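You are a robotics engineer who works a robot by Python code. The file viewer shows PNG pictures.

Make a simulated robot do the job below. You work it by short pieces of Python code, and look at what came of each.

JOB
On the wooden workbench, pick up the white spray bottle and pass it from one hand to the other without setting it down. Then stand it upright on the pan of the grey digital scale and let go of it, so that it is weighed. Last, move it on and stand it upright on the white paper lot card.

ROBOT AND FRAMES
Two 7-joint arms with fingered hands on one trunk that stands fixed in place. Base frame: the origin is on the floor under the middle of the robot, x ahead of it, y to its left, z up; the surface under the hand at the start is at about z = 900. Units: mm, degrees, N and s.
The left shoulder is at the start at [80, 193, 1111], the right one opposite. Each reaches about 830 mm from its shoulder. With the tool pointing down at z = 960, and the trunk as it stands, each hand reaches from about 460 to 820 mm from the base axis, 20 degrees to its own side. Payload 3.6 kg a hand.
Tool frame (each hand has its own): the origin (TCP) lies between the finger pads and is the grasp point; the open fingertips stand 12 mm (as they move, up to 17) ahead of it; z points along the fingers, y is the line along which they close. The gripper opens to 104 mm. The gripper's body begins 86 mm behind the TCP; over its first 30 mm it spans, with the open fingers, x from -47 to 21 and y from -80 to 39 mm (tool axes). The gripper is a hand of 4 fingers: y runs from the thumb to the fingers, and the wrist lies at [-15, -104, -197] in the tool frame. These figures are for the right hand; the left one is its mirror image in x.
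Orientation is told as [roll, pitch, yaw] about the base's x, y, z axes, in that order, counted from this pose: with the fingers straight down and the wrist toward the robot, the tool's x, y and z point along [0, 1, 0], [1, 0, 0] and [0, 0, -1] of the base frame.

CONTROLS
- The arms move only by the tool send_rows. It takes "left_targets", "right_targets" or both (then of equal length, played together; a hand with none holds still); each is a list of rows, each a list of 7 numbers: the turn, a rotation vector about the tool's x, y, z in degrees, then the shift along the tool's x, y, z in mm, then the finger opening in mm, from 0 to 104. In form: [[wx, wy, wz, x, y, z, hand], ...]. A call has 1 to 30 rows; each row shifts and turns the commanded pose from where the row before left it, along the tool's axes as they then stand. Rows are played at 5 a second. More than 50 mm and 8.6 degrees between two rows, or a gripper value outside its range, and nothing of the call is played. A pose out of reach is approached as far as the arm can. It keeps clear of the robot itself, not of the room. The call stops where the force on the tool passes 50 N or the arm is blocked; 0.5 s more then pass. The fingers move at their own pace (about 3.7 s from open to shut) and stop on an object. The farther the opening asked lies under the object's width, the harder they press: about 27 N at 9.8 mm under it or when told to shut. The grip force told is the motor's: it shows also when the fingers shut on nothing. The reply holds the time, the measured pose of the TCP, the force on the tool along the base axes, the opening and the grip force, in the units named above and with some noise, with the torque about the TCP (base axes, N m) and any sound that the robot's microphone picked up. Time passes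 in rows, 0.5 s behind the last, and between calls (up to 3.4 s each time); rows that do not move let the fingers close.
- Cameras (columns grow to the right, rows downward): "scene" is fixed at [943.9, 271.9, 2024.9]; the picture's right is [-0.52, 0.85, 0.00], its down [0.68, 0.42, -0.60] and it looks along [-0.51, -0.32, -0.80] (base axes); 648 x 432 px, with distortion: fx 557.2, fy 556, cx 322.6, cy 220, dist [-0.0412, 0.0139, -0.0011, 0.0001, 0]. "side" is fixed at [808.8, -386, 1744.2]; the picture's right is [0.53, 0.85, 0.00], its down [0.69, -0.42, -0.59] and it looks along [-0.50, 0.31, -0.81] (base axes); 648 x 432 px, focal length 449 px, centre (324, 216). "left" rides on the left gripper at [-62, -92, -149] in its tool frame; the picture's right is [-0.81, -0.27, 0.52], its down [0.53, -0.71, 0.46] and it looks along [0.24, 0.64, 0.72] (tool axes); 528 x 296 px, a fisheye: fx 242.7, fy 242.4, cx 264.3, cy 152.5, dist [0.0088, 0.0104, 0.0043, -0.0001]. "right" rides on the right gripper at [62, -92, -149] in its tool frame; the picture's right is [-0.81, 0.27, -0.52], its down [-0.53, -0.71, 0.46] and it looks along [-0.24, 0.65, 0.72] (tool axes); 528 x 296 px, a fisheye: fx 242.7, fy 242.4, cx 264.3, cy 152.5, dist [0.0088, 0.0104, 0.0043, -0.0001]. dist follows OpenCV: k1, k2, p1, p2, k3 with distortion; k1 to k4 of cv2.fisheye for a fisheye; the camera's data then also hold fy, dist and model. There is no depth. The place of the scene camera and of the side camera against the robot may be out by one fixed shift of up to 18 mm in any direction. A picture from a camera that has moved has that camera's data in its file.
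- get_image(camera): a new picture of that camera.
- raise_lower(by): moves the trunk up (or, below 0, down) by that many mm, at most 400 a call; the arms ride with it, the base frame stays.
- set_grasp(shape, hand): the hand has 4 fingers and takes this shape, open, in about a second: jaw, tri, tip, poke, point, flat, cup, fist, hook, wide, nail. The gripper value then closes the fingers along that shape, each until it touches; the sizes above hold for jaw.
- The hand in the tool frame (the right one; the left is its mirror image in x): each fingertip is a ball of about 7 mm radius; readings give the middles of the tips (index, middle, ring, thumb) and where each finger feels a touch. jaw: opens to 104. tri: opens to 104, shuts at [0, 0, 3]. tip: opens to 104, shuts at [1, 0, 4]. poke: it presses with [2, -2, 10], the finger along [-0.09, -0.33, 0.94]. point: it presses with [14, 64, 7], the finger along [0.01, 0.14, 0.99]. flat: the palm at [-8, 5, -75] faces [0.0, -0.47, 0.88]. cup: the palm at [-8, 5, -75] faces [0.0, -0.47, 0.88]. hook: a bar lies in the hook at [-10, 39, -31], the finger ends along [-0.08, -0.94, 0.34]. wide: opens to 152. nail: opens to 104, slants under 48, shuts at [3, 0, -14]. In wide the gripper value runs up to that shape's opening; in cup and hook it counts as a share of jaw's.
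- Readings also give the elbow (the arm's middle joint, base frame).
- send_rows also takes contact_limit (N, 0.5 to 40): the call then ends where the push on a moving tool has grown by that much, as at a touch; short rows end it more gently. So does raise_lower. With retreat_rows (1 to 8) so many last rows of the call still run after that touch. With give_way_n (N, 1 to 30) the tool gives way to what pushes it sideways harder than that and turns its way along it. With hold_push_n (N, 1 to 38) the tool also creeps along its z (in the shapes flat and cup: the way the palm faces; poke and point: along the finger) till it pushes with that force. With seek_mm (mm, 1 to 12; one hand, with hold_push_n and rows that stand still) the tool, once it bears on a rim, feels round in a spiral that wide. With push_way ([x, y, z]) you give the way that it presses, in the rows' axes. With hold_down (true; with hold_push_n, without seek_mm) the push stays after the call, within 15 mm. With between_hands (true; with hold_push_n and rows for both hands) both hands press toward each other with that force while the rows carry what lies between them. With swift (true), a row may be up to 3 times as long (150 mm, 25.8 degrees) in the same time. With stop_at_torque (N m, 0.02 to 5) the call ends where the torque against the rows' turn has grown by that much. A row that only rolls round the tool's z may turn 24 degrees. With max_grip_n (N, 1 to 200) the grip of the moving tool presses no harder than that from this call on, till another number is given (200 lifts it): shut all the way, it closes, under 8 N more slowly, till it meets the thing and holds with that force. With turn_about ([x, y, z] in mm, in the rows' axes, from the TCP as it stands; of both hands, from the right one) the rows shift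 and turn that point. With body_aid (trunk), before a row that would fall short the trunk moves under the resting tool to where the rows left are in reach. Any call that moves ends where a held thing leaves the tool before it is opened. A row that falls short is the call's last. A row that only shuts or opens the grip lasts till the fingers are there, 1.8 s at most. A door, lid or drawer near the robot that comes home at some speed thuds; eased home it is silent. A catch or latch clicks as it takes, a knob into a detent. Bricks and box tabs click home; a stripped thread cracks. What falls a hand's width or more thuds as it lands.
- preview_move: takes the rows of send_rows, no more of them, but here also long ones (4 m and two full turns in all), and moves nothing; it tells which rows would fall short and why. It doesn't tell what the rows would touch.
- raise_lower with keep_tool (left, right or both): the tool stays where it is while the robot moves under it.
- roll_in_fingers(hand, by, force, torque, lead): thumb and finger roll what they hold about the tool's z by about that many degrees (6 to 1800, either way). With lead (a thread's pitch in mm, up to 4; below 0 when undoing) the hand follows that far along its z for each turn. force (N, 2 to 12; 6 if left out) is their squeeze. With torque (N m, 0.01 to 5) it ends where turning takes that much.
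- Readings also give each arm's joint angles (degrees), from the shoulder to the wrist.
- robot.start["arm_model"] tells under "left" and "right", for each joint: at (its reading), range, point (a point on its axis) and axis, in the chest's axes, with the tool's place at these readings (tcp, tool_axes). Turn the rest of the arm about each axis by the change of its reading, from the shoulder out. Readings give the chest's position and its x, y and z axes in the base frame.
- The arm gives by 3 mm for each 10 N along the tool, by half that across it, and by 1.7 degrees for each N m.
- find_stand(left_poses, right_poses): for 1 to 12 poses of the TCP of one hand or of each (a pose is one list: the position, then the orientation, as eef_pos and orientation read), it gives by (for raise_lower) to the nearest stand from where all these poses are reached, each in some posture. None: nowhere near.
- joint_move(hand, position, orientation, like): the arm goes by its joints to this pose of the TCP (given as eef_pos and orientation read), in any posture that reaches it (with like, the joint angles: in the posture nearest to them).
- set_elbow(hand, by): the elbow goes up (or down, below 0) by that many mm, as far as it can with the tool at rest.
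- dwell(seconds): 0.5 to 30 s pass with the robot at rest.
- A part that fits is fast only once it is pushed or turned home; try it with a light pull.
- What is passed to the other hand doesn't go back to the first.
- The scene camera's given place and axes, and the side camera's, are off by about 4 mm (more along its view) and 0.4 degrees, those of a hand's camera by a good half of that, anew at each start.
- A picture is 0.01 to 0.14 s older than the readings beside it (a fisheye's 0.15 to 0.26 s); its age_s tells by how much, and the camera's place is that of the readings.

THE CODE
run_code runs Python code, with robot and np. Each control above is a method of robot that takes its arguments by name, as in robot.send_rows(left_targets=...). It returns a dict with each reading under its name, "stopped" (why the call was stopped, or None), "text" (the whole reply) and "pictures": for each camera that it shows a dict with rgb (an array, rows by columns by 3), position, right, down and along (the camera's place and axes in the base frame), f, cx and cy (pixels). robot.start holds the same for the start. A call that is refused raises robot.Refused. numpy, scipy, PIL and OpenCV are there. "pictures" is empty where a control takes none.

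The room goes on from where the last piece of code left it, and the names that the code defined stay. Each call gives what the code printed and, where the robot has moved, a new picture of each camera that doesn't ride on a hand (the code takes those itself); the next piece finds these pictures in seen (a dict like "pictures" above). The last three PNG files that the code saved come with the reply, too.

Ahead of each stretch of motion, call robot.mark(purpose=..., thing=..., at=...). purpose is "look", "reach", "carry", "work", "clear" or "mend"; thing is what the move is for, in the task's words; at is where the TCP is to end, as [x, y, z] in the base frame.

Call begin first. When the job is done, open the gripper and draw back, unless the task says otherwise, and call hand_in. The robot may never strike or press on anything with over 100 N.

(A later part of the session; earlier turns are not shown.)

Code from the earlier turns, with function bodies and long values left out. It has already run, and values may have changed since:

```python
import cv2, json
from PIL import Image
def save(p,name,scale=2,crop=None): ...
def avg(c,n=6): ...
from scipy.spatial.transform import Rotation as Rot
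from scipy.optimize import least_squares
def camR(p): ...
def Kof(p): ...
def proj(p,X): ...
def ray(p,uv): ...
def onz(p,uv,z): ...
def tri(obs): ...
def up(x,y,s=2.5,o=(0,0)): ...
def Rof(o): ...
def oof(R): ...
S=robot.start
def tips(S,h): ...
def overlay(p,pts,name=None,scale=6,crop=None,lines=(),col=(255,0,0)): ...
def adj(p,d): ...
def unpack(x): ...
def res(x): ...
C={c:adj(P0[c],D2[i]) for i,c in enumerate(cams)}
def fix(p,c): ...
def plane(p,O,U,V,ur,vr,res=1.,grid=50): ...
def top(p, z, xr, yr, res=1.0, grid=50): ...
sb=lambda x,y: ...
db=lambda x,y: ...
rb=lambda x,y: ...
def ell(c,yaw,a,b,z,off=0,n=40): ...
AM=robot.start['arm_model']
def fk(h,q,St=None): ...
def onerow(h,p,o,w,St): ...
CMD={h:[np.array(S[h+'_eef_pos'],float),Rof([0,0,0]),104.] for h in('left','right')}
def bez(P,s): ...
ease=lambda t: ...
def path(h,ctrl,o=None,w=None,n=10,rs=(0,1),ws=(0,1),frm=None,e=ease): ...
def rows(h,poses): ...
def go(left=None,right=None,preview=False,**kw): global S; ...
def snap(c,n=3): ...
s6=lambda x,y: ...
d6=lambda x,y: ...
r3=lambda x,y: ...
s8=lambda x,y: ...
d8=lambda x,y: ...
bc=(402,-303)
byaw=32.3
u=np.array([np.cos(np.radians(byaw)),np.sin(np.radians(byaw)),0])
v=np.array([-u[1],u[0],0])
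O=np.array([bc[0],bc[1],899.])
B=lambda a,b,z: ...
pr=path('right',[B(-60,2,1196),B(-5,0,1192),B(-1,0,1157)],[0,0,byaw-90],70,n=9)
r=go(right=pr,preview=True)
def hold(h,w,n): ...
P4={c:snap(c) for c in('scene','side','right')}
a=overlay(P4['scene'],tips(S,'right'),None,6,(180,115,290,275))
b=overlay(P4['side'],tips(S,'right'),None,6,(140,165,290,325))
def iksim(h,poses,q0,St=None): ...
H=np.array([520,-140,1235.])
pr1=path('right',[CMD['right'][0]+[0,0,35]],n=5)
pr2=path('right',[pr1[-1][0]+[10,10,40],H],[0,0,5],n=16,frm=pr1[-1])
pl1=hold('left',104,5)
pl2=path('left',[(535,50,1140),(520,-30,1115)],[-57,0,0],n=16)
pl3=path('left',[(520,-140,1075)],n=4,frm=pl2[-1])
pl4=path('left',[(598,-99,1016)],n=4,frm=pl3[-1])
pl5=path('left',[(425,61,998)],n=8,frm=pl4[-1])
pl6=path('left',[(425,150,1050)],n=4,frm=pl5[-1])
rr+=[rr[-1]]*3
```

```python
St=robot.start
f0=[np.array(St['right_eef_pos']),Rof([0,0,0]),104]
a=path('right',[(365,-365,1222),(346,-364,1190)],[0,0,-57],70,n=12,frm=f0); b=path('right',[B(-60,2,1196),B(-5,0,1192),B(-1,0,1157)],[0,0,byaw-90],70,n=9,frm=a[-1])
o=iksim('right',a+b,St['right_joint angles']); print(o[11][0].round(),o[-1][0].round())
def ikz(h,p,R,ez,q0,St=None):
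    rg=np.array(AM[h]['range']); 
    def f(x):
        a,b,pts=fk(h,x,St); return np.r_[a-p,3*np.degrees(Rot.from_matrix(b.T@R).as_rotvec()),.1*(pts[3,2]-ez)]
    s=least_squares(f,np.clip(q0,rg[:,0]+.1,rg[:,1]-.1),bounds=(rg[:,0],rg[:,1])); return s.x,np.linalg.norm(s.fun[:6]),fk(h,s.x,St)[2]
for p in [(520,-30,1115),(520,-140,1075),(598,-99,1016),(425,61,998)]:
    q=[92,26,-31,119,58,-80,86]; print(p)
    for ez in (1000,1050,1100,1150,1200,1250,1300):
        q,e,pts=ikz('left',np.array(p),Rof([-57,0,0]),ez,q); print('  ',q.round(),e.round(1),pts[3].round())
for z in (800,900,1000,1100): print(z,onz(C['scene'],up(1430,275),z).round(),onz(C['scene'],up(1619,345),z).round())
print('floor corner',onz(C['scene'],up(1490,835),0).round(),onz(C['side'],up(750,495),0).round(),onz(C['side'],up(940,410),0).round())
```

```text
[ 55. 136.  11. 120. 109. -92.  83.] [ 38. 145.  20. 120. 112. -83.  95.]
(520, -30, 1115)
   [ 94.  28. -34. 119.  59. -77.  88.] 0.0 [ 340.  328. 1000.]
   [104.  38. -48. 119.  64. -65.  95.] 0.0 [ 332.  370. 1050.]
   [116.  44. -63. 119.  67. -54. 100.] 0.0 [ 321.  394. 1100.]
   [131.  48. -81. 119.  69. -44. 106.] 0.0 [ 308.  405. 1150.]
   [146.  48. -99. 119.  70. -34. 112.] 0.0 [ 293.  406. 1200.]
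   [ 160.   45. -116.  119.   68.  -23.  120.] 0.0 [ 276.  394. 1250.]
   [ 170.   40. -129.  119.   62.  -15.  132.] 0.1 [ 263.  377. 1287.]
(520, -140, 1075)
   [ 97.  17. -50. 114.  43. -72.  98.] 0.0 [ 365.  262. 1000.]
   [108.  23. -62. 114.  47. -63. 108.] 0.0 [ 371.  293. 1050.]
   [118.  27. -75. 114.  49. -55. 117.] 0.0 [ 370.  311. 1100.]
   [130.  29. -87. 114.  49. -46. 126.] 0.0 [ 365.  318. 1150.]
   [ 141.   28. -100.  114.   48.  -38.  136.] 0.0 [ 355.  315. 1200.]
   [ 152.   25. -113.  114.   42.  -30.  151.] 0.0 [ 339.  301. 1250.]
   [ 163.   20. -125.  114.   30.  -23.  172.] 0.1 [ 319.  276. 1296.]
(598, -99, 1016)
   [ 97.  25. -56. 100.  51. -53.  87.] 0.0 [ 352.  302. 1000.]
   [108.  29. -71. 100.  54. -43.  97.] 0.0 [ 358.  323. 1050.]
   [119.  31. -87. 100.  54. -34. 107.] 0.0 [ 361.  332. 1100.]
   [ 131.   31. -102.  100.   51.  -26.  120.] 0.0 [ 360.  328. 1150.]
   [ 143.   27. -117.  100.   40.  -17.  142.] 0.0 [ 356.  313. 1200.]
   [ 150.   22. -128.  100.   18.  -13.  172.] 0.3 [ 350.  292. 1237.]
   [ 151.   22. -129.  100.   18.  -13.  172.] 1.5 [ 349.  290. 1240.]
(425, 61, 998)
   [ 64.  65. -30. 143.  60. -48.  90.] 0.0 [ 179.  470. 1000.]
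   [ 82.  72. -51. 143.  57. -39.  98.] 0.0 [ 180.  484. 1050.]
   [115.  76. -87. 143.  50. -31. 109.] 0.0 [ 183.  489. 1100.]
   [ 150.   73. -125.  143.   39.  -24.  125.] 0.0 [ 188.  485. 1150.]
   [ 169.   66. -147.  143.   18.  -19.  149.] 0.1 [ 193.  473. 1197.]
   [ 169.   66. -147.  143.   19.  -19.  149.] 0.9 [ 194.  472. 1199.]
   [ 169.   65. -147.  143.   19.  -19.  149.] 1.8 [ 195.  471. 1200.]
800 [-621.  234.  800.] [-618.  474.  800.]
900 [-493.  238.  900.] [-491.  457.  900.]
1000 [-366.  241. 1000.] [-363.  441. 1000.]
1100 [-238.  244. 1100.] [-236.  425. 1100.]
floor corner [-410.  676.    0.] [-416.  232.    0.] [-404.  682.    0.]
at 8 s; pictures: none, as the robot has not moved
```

```python
H=np.array([520,-150,1235.])
robot.mark(purpose='carry',thing='white spray bottle',at=H.tolist())
pr1=path('right',[CMD['right'][0]+[0,0,30]],n=5)
r=go(right=pr1)
tc=r.get('right_touch'); ok=(not r['stopped']) and tc and all(t is not None and len(t)==3 for t in tc) and r['right_wrist_force'][2]<-1 and abs(r['right_width']-12.2)<3
print('ok',ok)
P5={c:snap(c,1) for c in('right',)}
def shift(a,b,box):
    x0,y0,x1,y1=box; t=a['rgb'][y0:y1,x0:x1]; m=cv2.matchTemplate(b['rgb'][y0-10:y1+10,x0-10:x1+10],t,cv2.TM_CCOEFF_NORMED); _,mx,_,l=cv2.minMaxLoc(m); return np.array(l)-10,mx
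sft=shift(P4['right'],P5['right'],(208,190,236,236)); print(sft)
if ok and np.abs(sft[0]).max()<=3:
    pr2=path('right',[CMD['right'][0]+[10,10,40],H],[0,0,0],n=17)
    go(right=pr2)
P6={c:snap(c) for c in('scene','side','right','left')}
overlay(P6['right'],tips(S,'right'),'c.png',5,(130,110,380,296)); save(P6['left'],'b.png',3)
```

```text
t: 9.6
left_eef_pos: [555.5, 72.2, 1189.2]
left_orientation: [0.0, 0.2, 0.0]
left_wrist_force: [0.5, -0.6, 0.2]
left_wrist_torque: [-0.01, -0.01, -0.01]
left_width: 103.7
left_grasp_force: 0.1
left_shape: jaw
left_fingertips: [[-5.5, 58.0, 3.1], [11.4, 58.6, 4.2], [28.0, 60.3, -0.2], [0.1, -58.3, 1.4]]
left_joint angles: [133.5, 20.8, -51.4, 87.5, 62.3, -115.2, 52.2]
left_elbow: [366.1, 283.1, 1187.9]
right_eef_pos: [403.1, -303.0, 1187.1]
right_orientation: [0.0, -0.1, -57.7]
right_wrist_force: [0.5, -0.3, -7.3]
right_wrist_torque: [0.02, -0.05, -0.01]
right_width: 11.9
right_grasp_force: 26.4
right_shape: jaw
right_fingertips: [[5.6, 14.3, 5.3], [-11.1, 12.9, 3.7], [-26.9, 10.3, 0.0], [2.2, -19.0, 2.2]]
right_touch: [[6.5, 9.0, 5.3], [-9.2, 8.0, 3.9], [-26.8, 5.1, 0.7], [1.1, -15.3, 2.9]]
right_joint angles: [33.3, 138.0, 31.3, 114.4, 108.9, -95.3, 94.4]
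right_elbow: [100.3, -387.6, 1352.4]
right joints allow a turn about the tool's z of: [40.0, -180.0]
trunk travel left (down, up): [-344.0, 193.0]
chest position: [63.2, 1.1, 1121.7]
chest axes: [[0.8475, 0.0002, -0.5308], [0.0, 1.0, 0.0003], [0.5308, -0.0002, 0.8475]]
ok True
(array([0, 0]), 0.994858980178833)
t: 13.4
left_eef_pos: [555.6, 72.4, 1189.1]
left_orientation: [0.0, 0.2, 0.0]
left_wrist_force: [-0.3, 0.5, 0.9]
left_wrist_torque: [-0.01, -0.02, 0.04]
left_width: 103.7
left_grasp_force: 0.0
left_shape: jaw
left_fingertips: [[-5.5, 58.0, 3.1], [11.4, 58.6, 4.2], [28.0, 60.3, -0.2], [0.1, -58.3, 1.4]]
left_joint angles: [133.2, 20.9, -51.4, 87.7, 62.2, -115.1, 52.3]
left_elbow: [366.1, 283.1, 1187.9]
right_eef_pos: [520.2, -149.3, 1236.8]
right_orientation: [0.0, -0.2, 0.1]
right_wrist_force: [0.2, 0.6, -8.0]
right_wrist_torque: [0.04, -0.01, 0.01]
right_width: 12.0
right_grasp_force: 26.4
right_shape: jaw
right_fingertips: [[6.0, 12.9, 5.1], [-11.1, 12.9, 3.7], [-27.7, 11.9, -0.4], [0.5, -19.9, 2.0]]
right_touch: [[5.0, 9.8, 6.1], [-9.8, 7.6, 3.8], [-26.4, 7.2, 0.3], [0.7, -15.0, 3.0]]
right_joint angles: [3.5, 143.9, 63.6, 90.2, 109.8, -79.0, 47.6]
right_elbow: [218.5, -355.6, 1342.8]
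right joints allow a turn about the tool's z of: [20.0, -80.0]
trunk travel left (down, up): [-344.0, 193.0]
chest position: [64.2, 0.2, 1121.6]
chest axes: [[0.8483, 0.0001, -0.5295], [0.0, 1.0, 0.0001], [0.5295, -0.0001, 0.8483]]
at 13 s; pictures: scene, side, c.png, b.png
```

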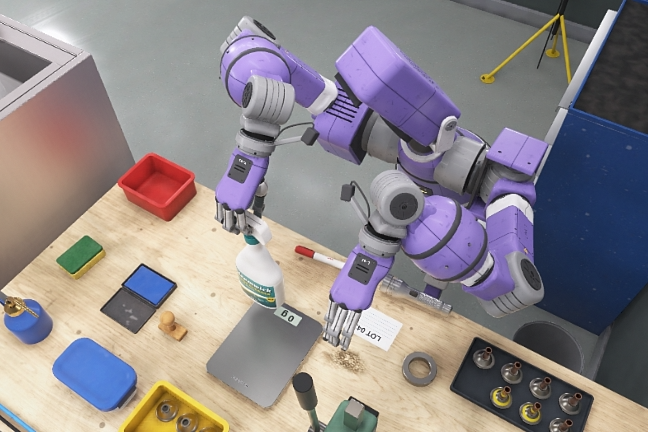

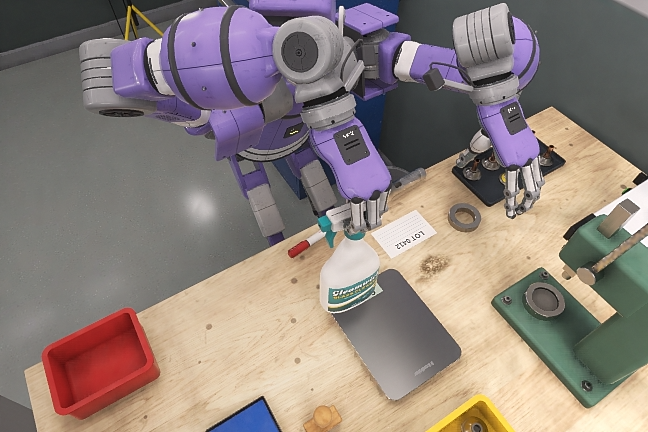

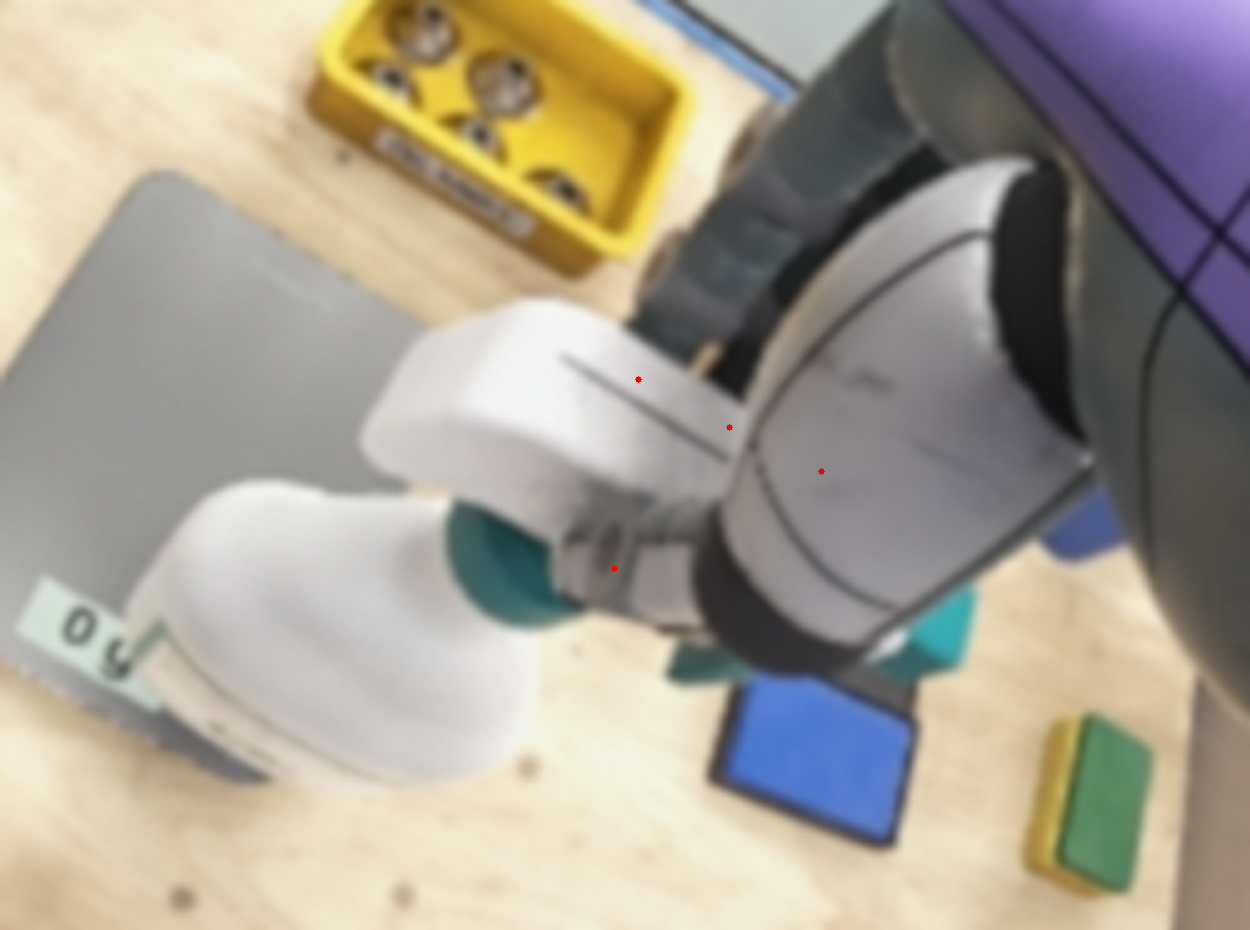

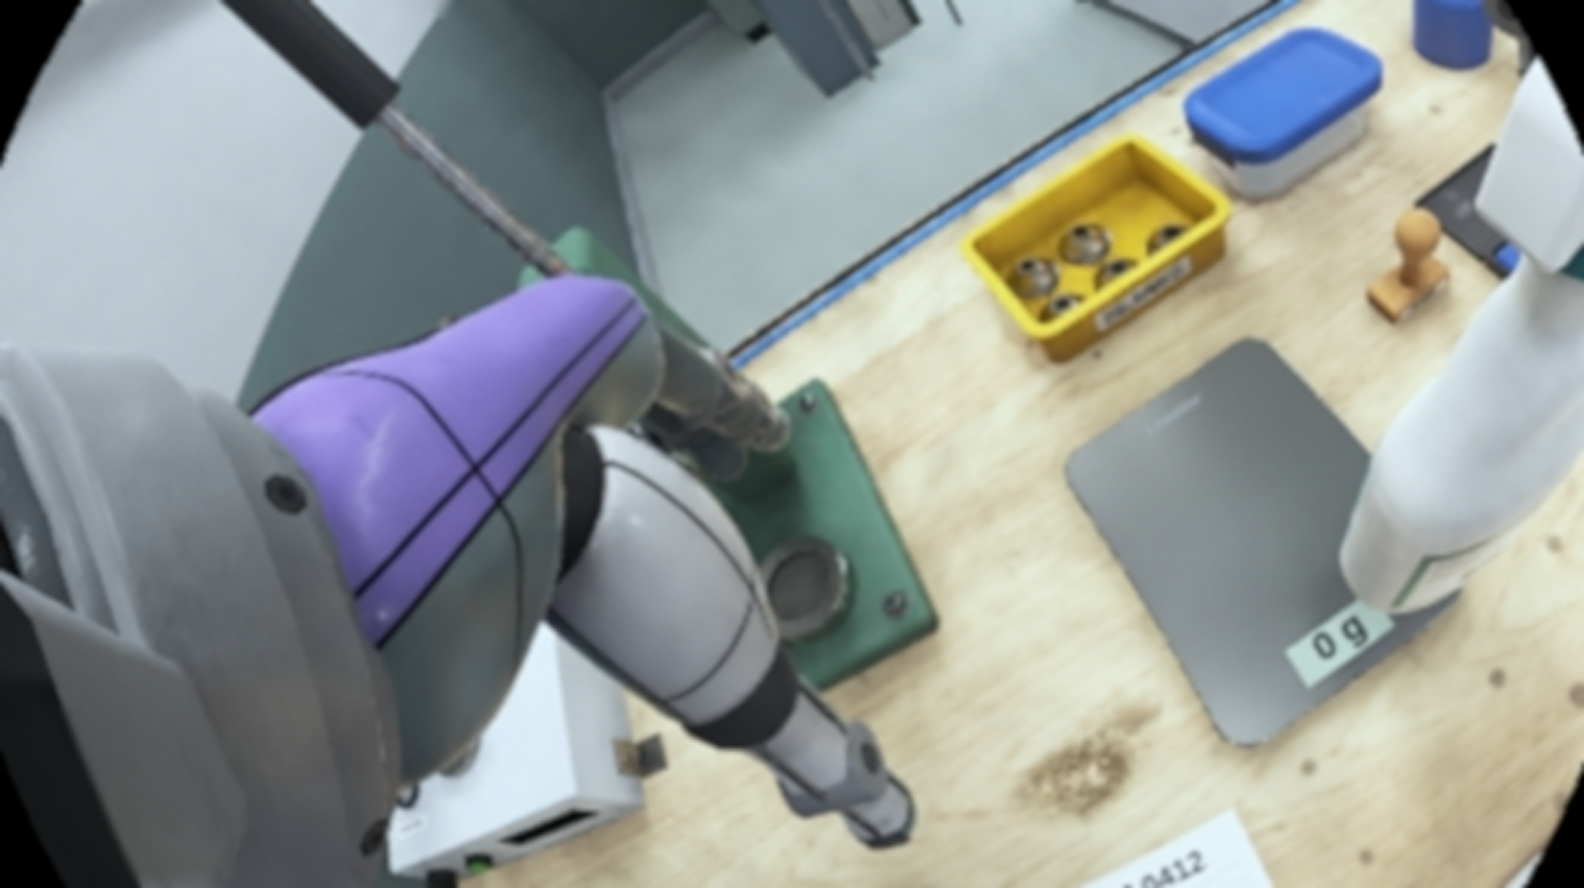

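```python
Rb0=np.c_[u,v,[0,0,1]]
def sell(a,b,z,off=0,n=48,pw=2.3):
    t=np.linspace(0,2*np.pi,n); c,s=np.cos(t),np.sin(t)
    return np.c_[a*np.sign(c)*np.abs(c)**(2/pw)+off,b*np.sign(s)*np.abs(s)**(2/pw),np.full(n,z)]
BM=[sell(52,28,5),sell(55,30,104)]
def bl(o,R): return [l@R.T+o for l in BM]
Rz=lambda a: Rot.from_euler('z',a,degrees=True).as_matrix()
ob=np.array([519,-151,977.]); Rb=Rz(85)
Image.fromarray(np.hstack([overlay(P6['side'],[],None,8,(300,195,400,325),bl(ob,Rb)),overlay(P6['scene'],[],None,8,(210,190,300,320),bl(ob,Rb))])).save('a.png')
Image.fromarray(np.hstack([overlay(P6['left'],[],None,6,(428,70,528,220),bl(ob,Rb)),overlay(P6['right'],[],None,6,(140,140,280,290),bl(ob,Rb))])).save('b.png')
```

```text
at 13 s; pictures: a.png, b.png
```

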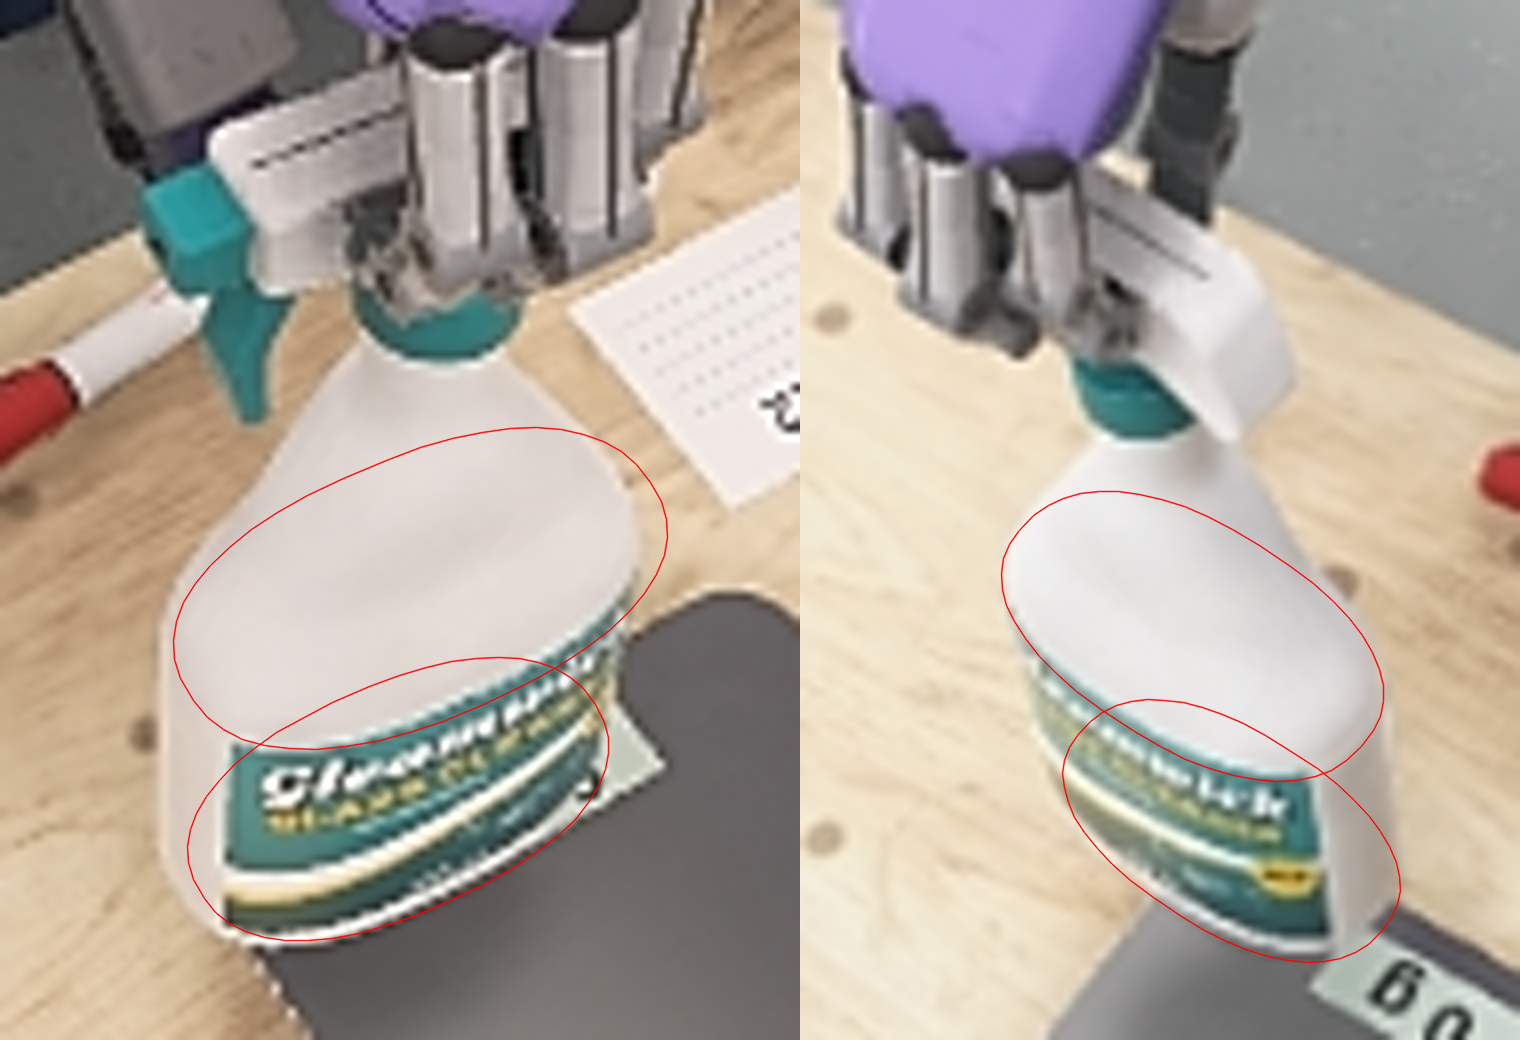

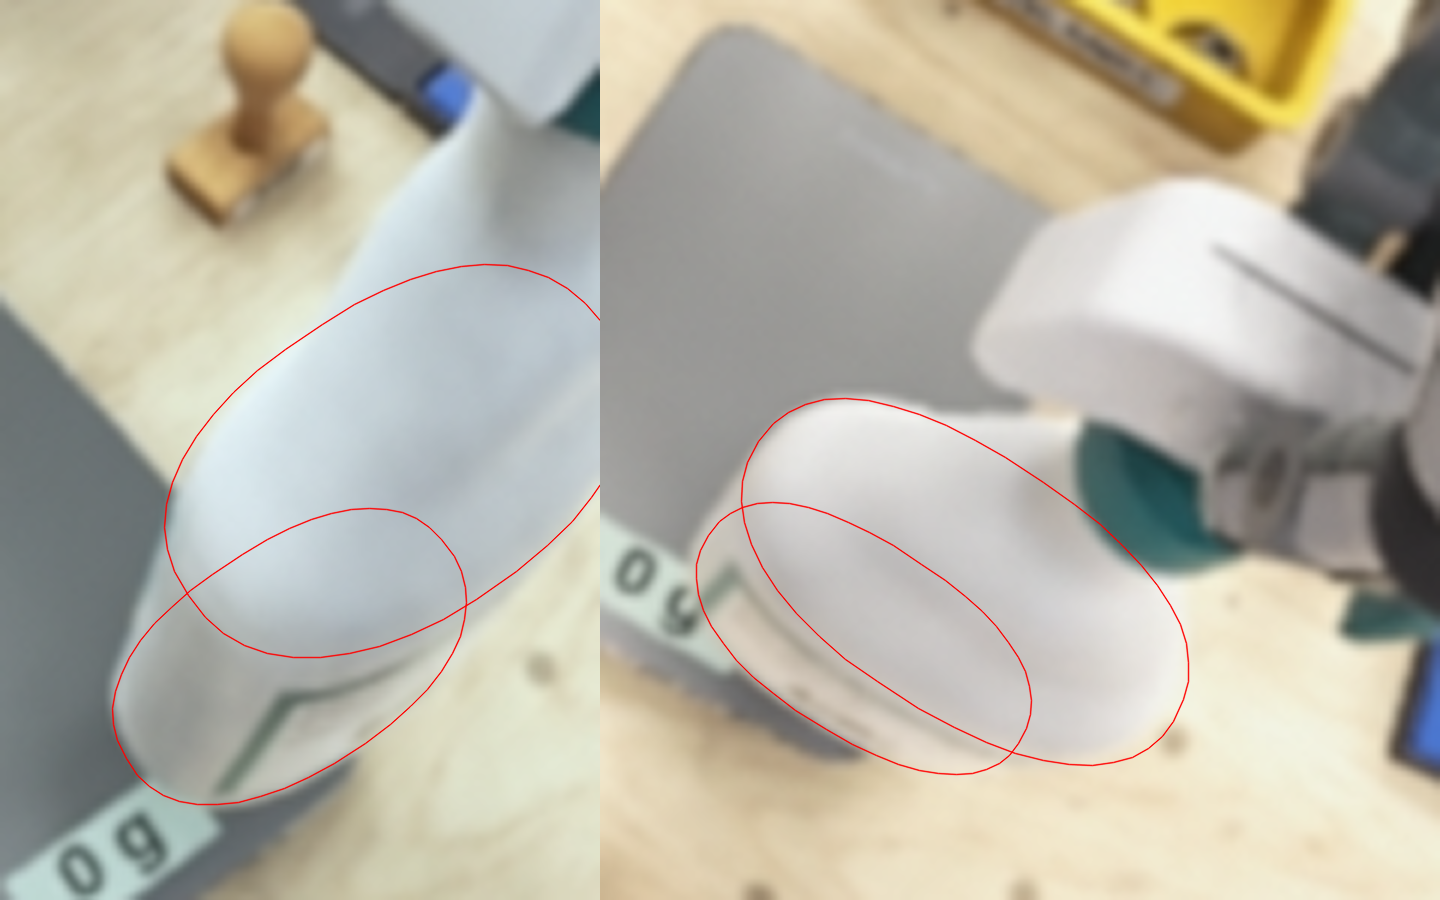

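```python
G=np.array([518.5,-153,1072.]); oG=[-57,0,-5]; RG=Rof(oG); pre=G-105*RG[:,2]
q1,e,pts=ikz('left',pre,RG,1170,[131,48,-81,119,69,-44,106]); print(pre,q1.round(),e,pts[3])
q0=np.array(S['left_joint angles'])
for t in np.linspace(0,1,9):
    p,R,pts=fk('left',q0+(q1-q0)*t); print(p.round(),oof(R).round(),pts[3].round(),'cam',(p+R@[-62,-92,-149]).round())
a=path('left',[G],n=4,frm=[pre,RG,104]); b=path('left',[(598,-99,1013)],[-57,0,-5],n=4,frm=a[-1]); c=path('left',[(425,61,995)],[-57,0,-10],n=8,frm=b[-1]); d=path('left',[(440,160,1060)],n=4,frm=c[-1])
for q,e,pts in iksim('left',a+b+c+d,q1)[3::4]: print(q.round(),e.round(1),pts[3].round(),pts[5].round())
```

```text
[ 526.17497041  -65.27468681 1129.18709868] [135.  42. -84. 113.  76. -40. 100.] 4.732322391868979e-12 [ 326.45312374  378.71990306 1170.        ]
[ 557.   73. 1188.] [-0.  0.  0.] [ 372.  283. 1187.] cam [ 465.   11. 1337.]
[ 570.   53. 1183.] [-6. -4.  0.] [ 368.  295. 1186.] cam [ 466.    6. 1330.]
[ 578.   32. 1177.] [-12.  -7.  -0.] [ 363.  308. 1184.] cam [ 466.    2. 1322.]
[ 581.   11. 1169.] [-19.  -9.  -0.] [ 359.  320. 1182.] cam [4.640e+02 1.000e+00 1.313e+03]
[ 578.   -9. 1161.] [-26. -10.  -1.] [ 353.  332. 1180.] cam [4.600e+02 1.000e+00 1.304e+03]
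[ 571.  -27. 1152.] [-33.  -9.  -1.] [ 347.  344. 1178.] cam [ 456.    5. 1294.]
[ 559.  -43. 1143.] [-41.  -7.  -2.] [ 341.  356. 1176.] cam [ 451.   12. 1284.]
[ 544.  -56. 1135.] [-49.  -4.  -3.] [ 334.  367. 1173.] cam [ 447.   21. 1273.]
[ 526.  -65. 1129.] [-57.   0.  -5.] [ 326.  379. 1170.] cam [ 442.   34. 1262.]
[127.  27. -85. 111.  54. -43. 117.] 0.0 [ 370.  311. 1139.] [ 430.   29. 1167.]
[123.  32. -92.  97.  66. -27.  97.] 0.0 [ 362.  332. 1116.] [ 509.   83. 1108.]
[122.  52. -93. 120.  63. -26.  97.] 0.0 [ 295.  422. 1111.] [ 431.  167. 1099.]
[124.  75. -97. 136.  79. -22.  77.] 0.0 [ 188.  487. 1111.] [ 352.  250. 1090.]
[129.  87. -88. 125. 125. -38.  36.] 0.0 [ 125.  503. 1117.] [ 367.  349. 1155.]
at 13 s; pictures: none, as the robot has not moved
```

```python
robot.mark(purpose='reach',thing='white spray bottle',at=G.tolist())
r=robot.joint_move(hand='left',position=pre.tolist(),orientation=oG,like=q1.tolist()); S=r; print(r['text'])
CMD['left']=[pre.copy(),RG.copy(),104.]
P7={c:snap(c) for c in('scene','side','right','left')}
tg=G+np.array([[-6,30,4],[11,30,4],[28,30,0],[0,-30,2]])@RG.T
Image.fromarray(np.hstack([overlay(P7['side'],tg,None,6,(300,165,460,325),bl(ob,Rb)),overlay(P7['scene'],tg,None,6,(210,170,340,330),bl(ob,Rb))])).save('a.png')
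overlay(P7['left'],tg,'b.png',3,None,bl(ob,Rb));
```

```text
t: 15.6
left_eef_pos: [525.2, -65.0, 1128.5]
left_orientation: [-56.8, 0.2, -4.9]
left_wrist_force: [1.1, 0.1, 0.4]
left_wrist_torque: [0.02, 0.02, -0.01]
left_width: 103.7
left_grasp_force: 0.0
left_shape: jaw
left_fingertips: [[-5.5, 58.0, 3.1], [11.4, 58.6, 4.2], [28.0, 60.3, -0.2], [0.1, -58.3, 1.4]]
left_joint angles: [136.6, 41.8, -86.5, 112.8, 76.7, -38.6, 100.5]
left_elbow: [321.5, 378.8, 1176.0]
right_eef_pos: [520.1, -149.5, 1237.0]
right_orientation: [0.1, -0.2, 0.1]
right_wrist_force: [-0.7, 0.3, -7.3]
right_wrist_torque: [0.03, -0.02, -0.06]
right_width: 11.4
right_grasp_force: 26.8
right_shape: jaw
right_fingertips: [[5.0, 13.4, 5.0], [-11.1, 12.9, 3.7], [-27.0, 11.7, -0.2], [0.5, -19.9, 2.0]]
right_touch: [[6.2, 9.4, 5.3], [-11.4, 7.9, 4.4], [-26.9, 7.3, 0.3], [-0.6, -14.4, 2.9]]
right_joint angles: [3.5, 143.8, 63.6, 90.2, 109.8, -79.0, 47.6]
right_elbow: [218.5, -355.6, 1342.8]
trunk travel left (down, up): [-344.0, 193.0]
chest position: [64.3, 0.1, 1121.5]
chest axes: [[0.8481, 0.0001, -0.5298], [0.0, 1.0, 0.0002], [0.5298, -0.0002, 0.8481]]
at 16 s; pictures: scene, side, a.png, b.png
```

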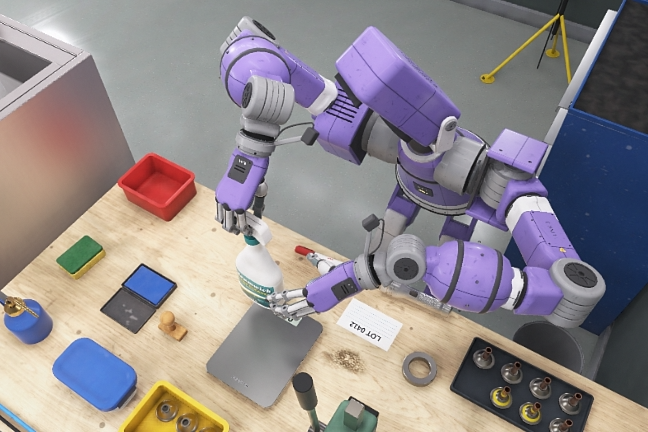

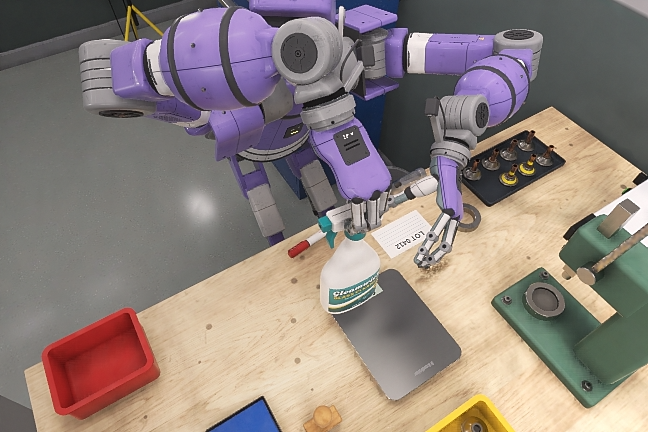

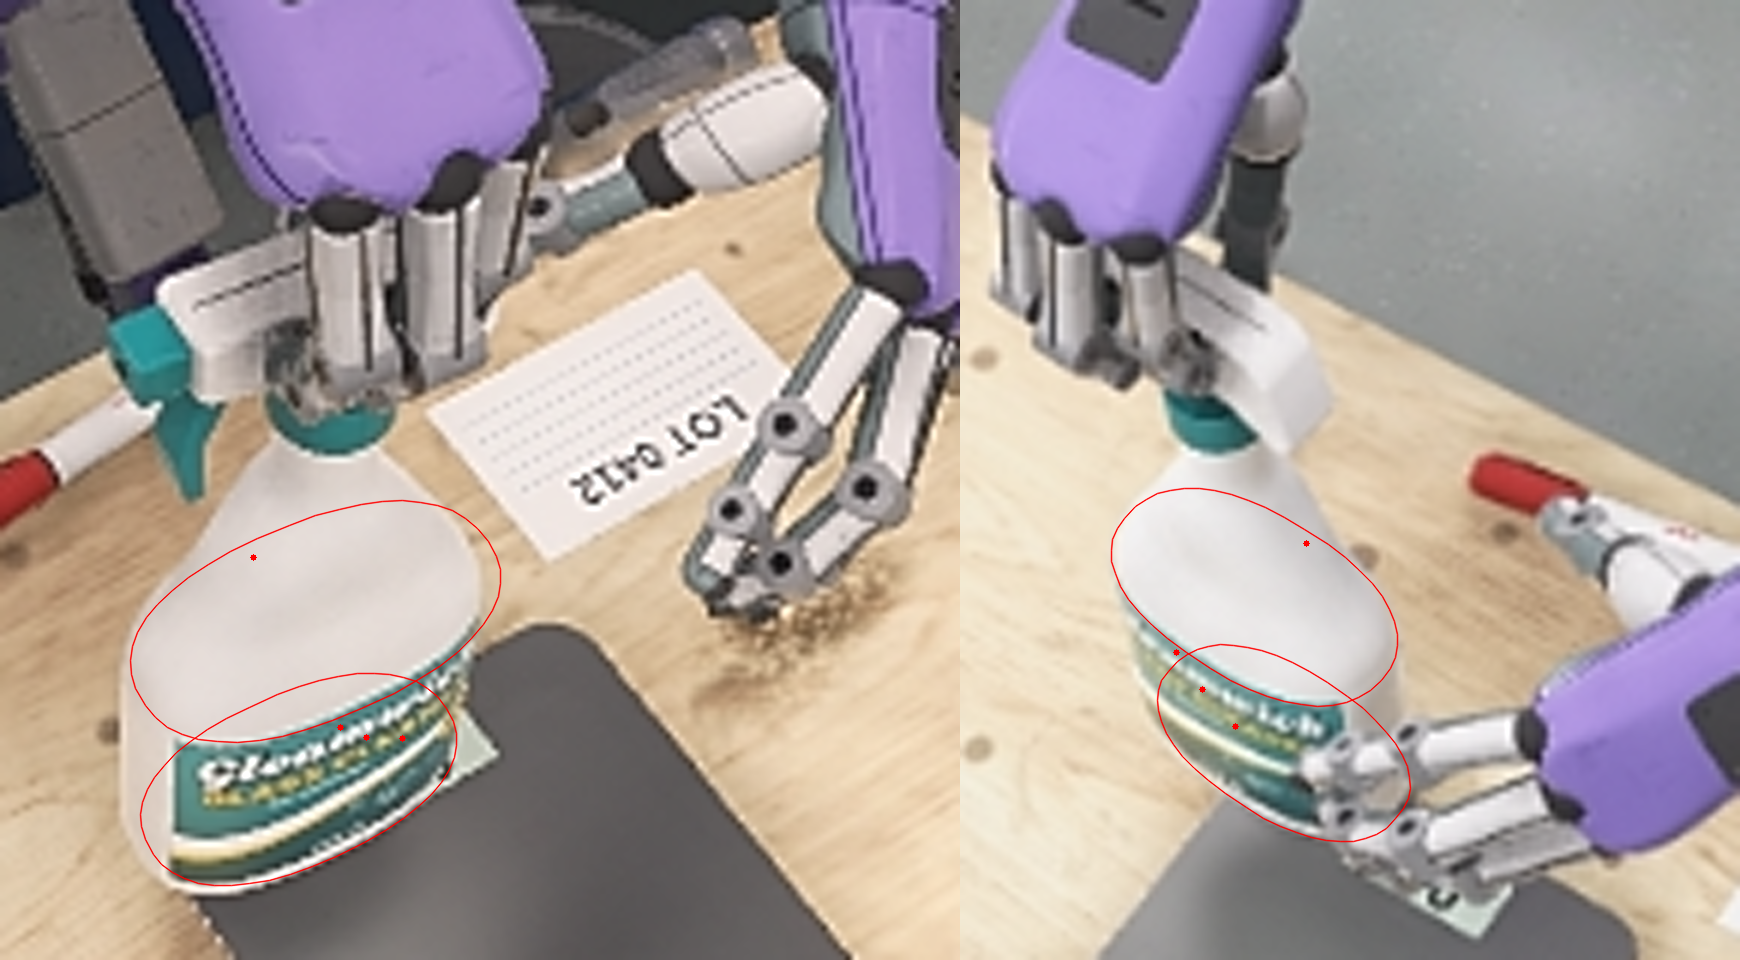

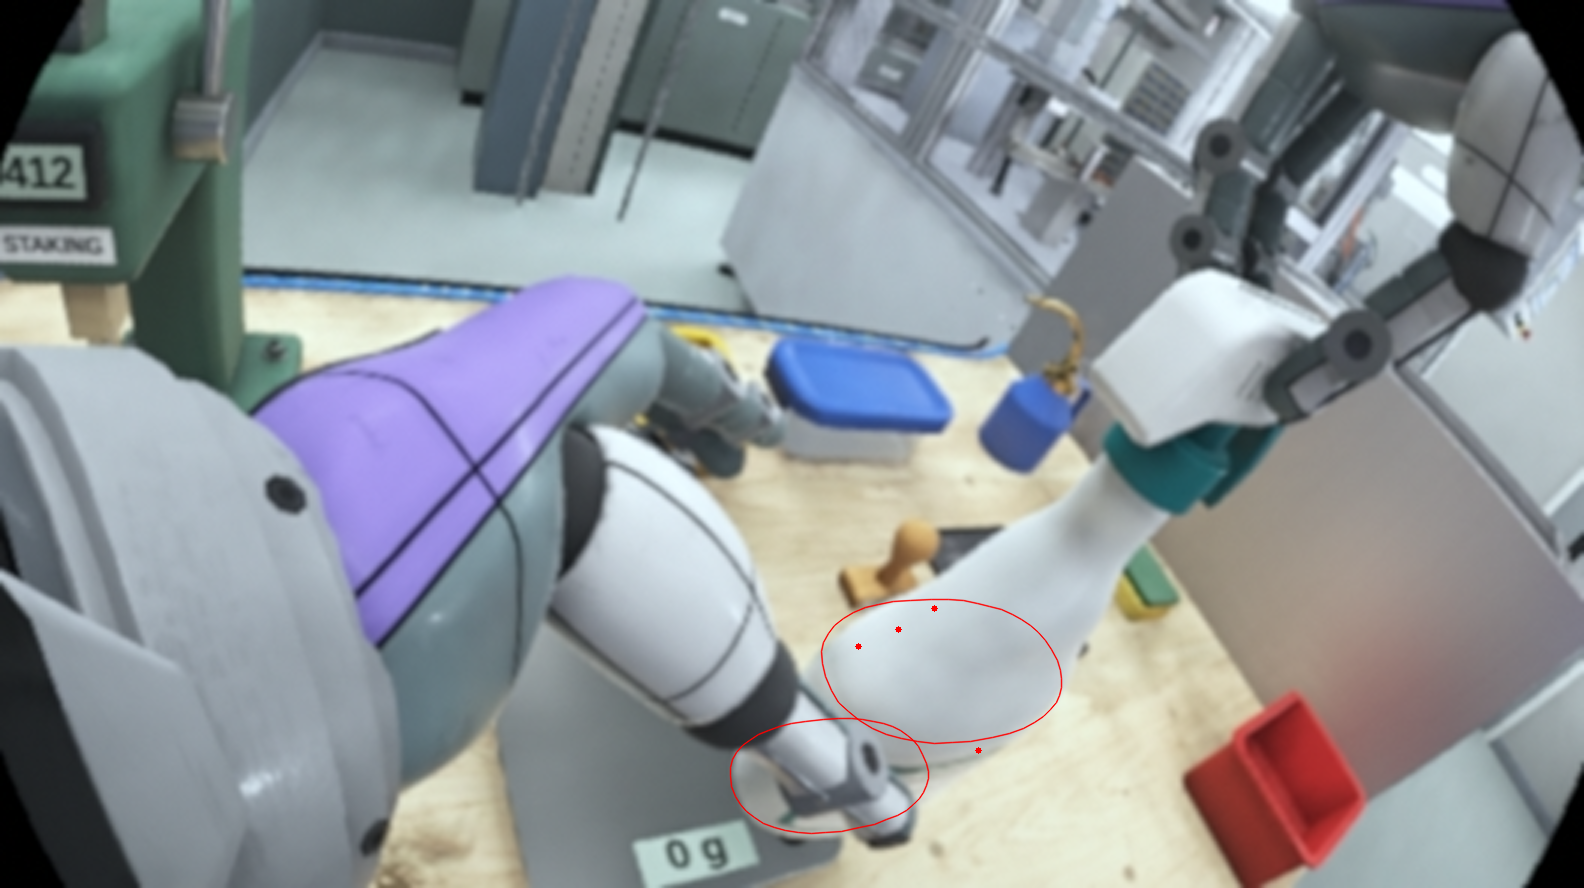

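```python
G=np.array([517,-153,1070.])
pl=path('left',[G],w=88,n=8,ws=(.5,1))
r=go(left=pl,preview=True)
if 'every row is in reach' in r['text']:
    r=go(left=pl)
    Pq=snap('right',1); sft=shift(P7['right'],Pq,(160,215,230,262)); print(sft)
    if not r['stopped'] and np.linalg.norm(r['left_wrist_force'])<2.5 and not r.get('left_touch') and np.abs(sft[0]).max()<=2:
        go(left=hold('left',0,3))
P8={c:snap(c) for c in('scene','side','right','left')}; S8=S
tg=tips(S,'left')
Image.fromarray(np.hstack([overlay(P8['side'],tg,None,6,(300,165,460,325),bl(ob,Rb)),overlay(P8['scene'],tg,None,6,(210,170,340,330),bl(ob,Rb))])).save('a.png')
overlay(P8['left'],tg,'b.png',3,None,bl(ob,Rb)); overlay(P8['right'],tg,'c.png',5,(80,110,330,296));
```

```text
left_targets 8 max 0.0 19.5
every row is in reach
left fingertips at the last pose, as now bent (base frame): [[574.0, -164.0, 1073.0], [576.0, -155.0, 1058.0], [578.0, -143.0, 1046.0], [458.0, -149.0, 1069.0]]
t: 17.7
left_eef_pos: [517.2, -153.1, 1068.0]
left_orientation: [-56.9, 0.1, -4.8]
left_wrist_force: [0.5, 0.1, 0.4]
left_wrist_torque: [0.02, 0.0, 0.03]
left_width: 90.8
left_grasp_force: 0.0
left_shape: jaw
left_fingertips: [[-5.1, 47.2, 5.8], [11.1, 50.8, 3.0], [27.3, 51.6, 0.3], [0.2, -46.7, 4.1]]
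left_joint angles: [128.3, 27.6, -87.6, 111.1, 53.1, -41.6, 119.2]
left_elbow: [369.4, 310.7, 1147.4]
right_eef_pos: [520.2, -149.3, 1236.8]
right_orientation: [0.1, -0.2, 0.1]
right_wrist_force: [0.5, 0.5, -7.8]
right_wrist_torque: [0.02, -0.05, 0.0]
right_width: 11.4
right_grasp_force: 27.4
right_shape: jaw
right_fingertips: [[5.0, 13.4, 5.0], [-11.1, 12.9, 3.7], [-27.0, 11.7, -0.2], [0.5, -19.9, 2.0]]
right_touch: [[5.6, 8.9, 5.6], [-11.6, 8.3, 3.9], [-26.6, 6.9, 0.1], [0.4, -15.4, 3.0]]
right_joint angles: [3.5, 143.8, 63.5, 90.4, 109.7, -78.9, 47.7]
right_elbow: [218.5, -355.6, 1342.8]
left joints allow a turn about the tool's z of: [360.0, -140.0]
trunk travel left (down, up): [-344.0, 193.0]
chest position: [63.9, -1.0, 1123.7]
chest axes: [[0.8486, 0.0, -0.5291], [0.0, 1.0, 0.0001], [0.5291, -0.0001, 0.8486]]
(array([10,  3]), 0.6527843475341797)
at 18 s; pictures: scene, side, a.png, b.png, c.png
```

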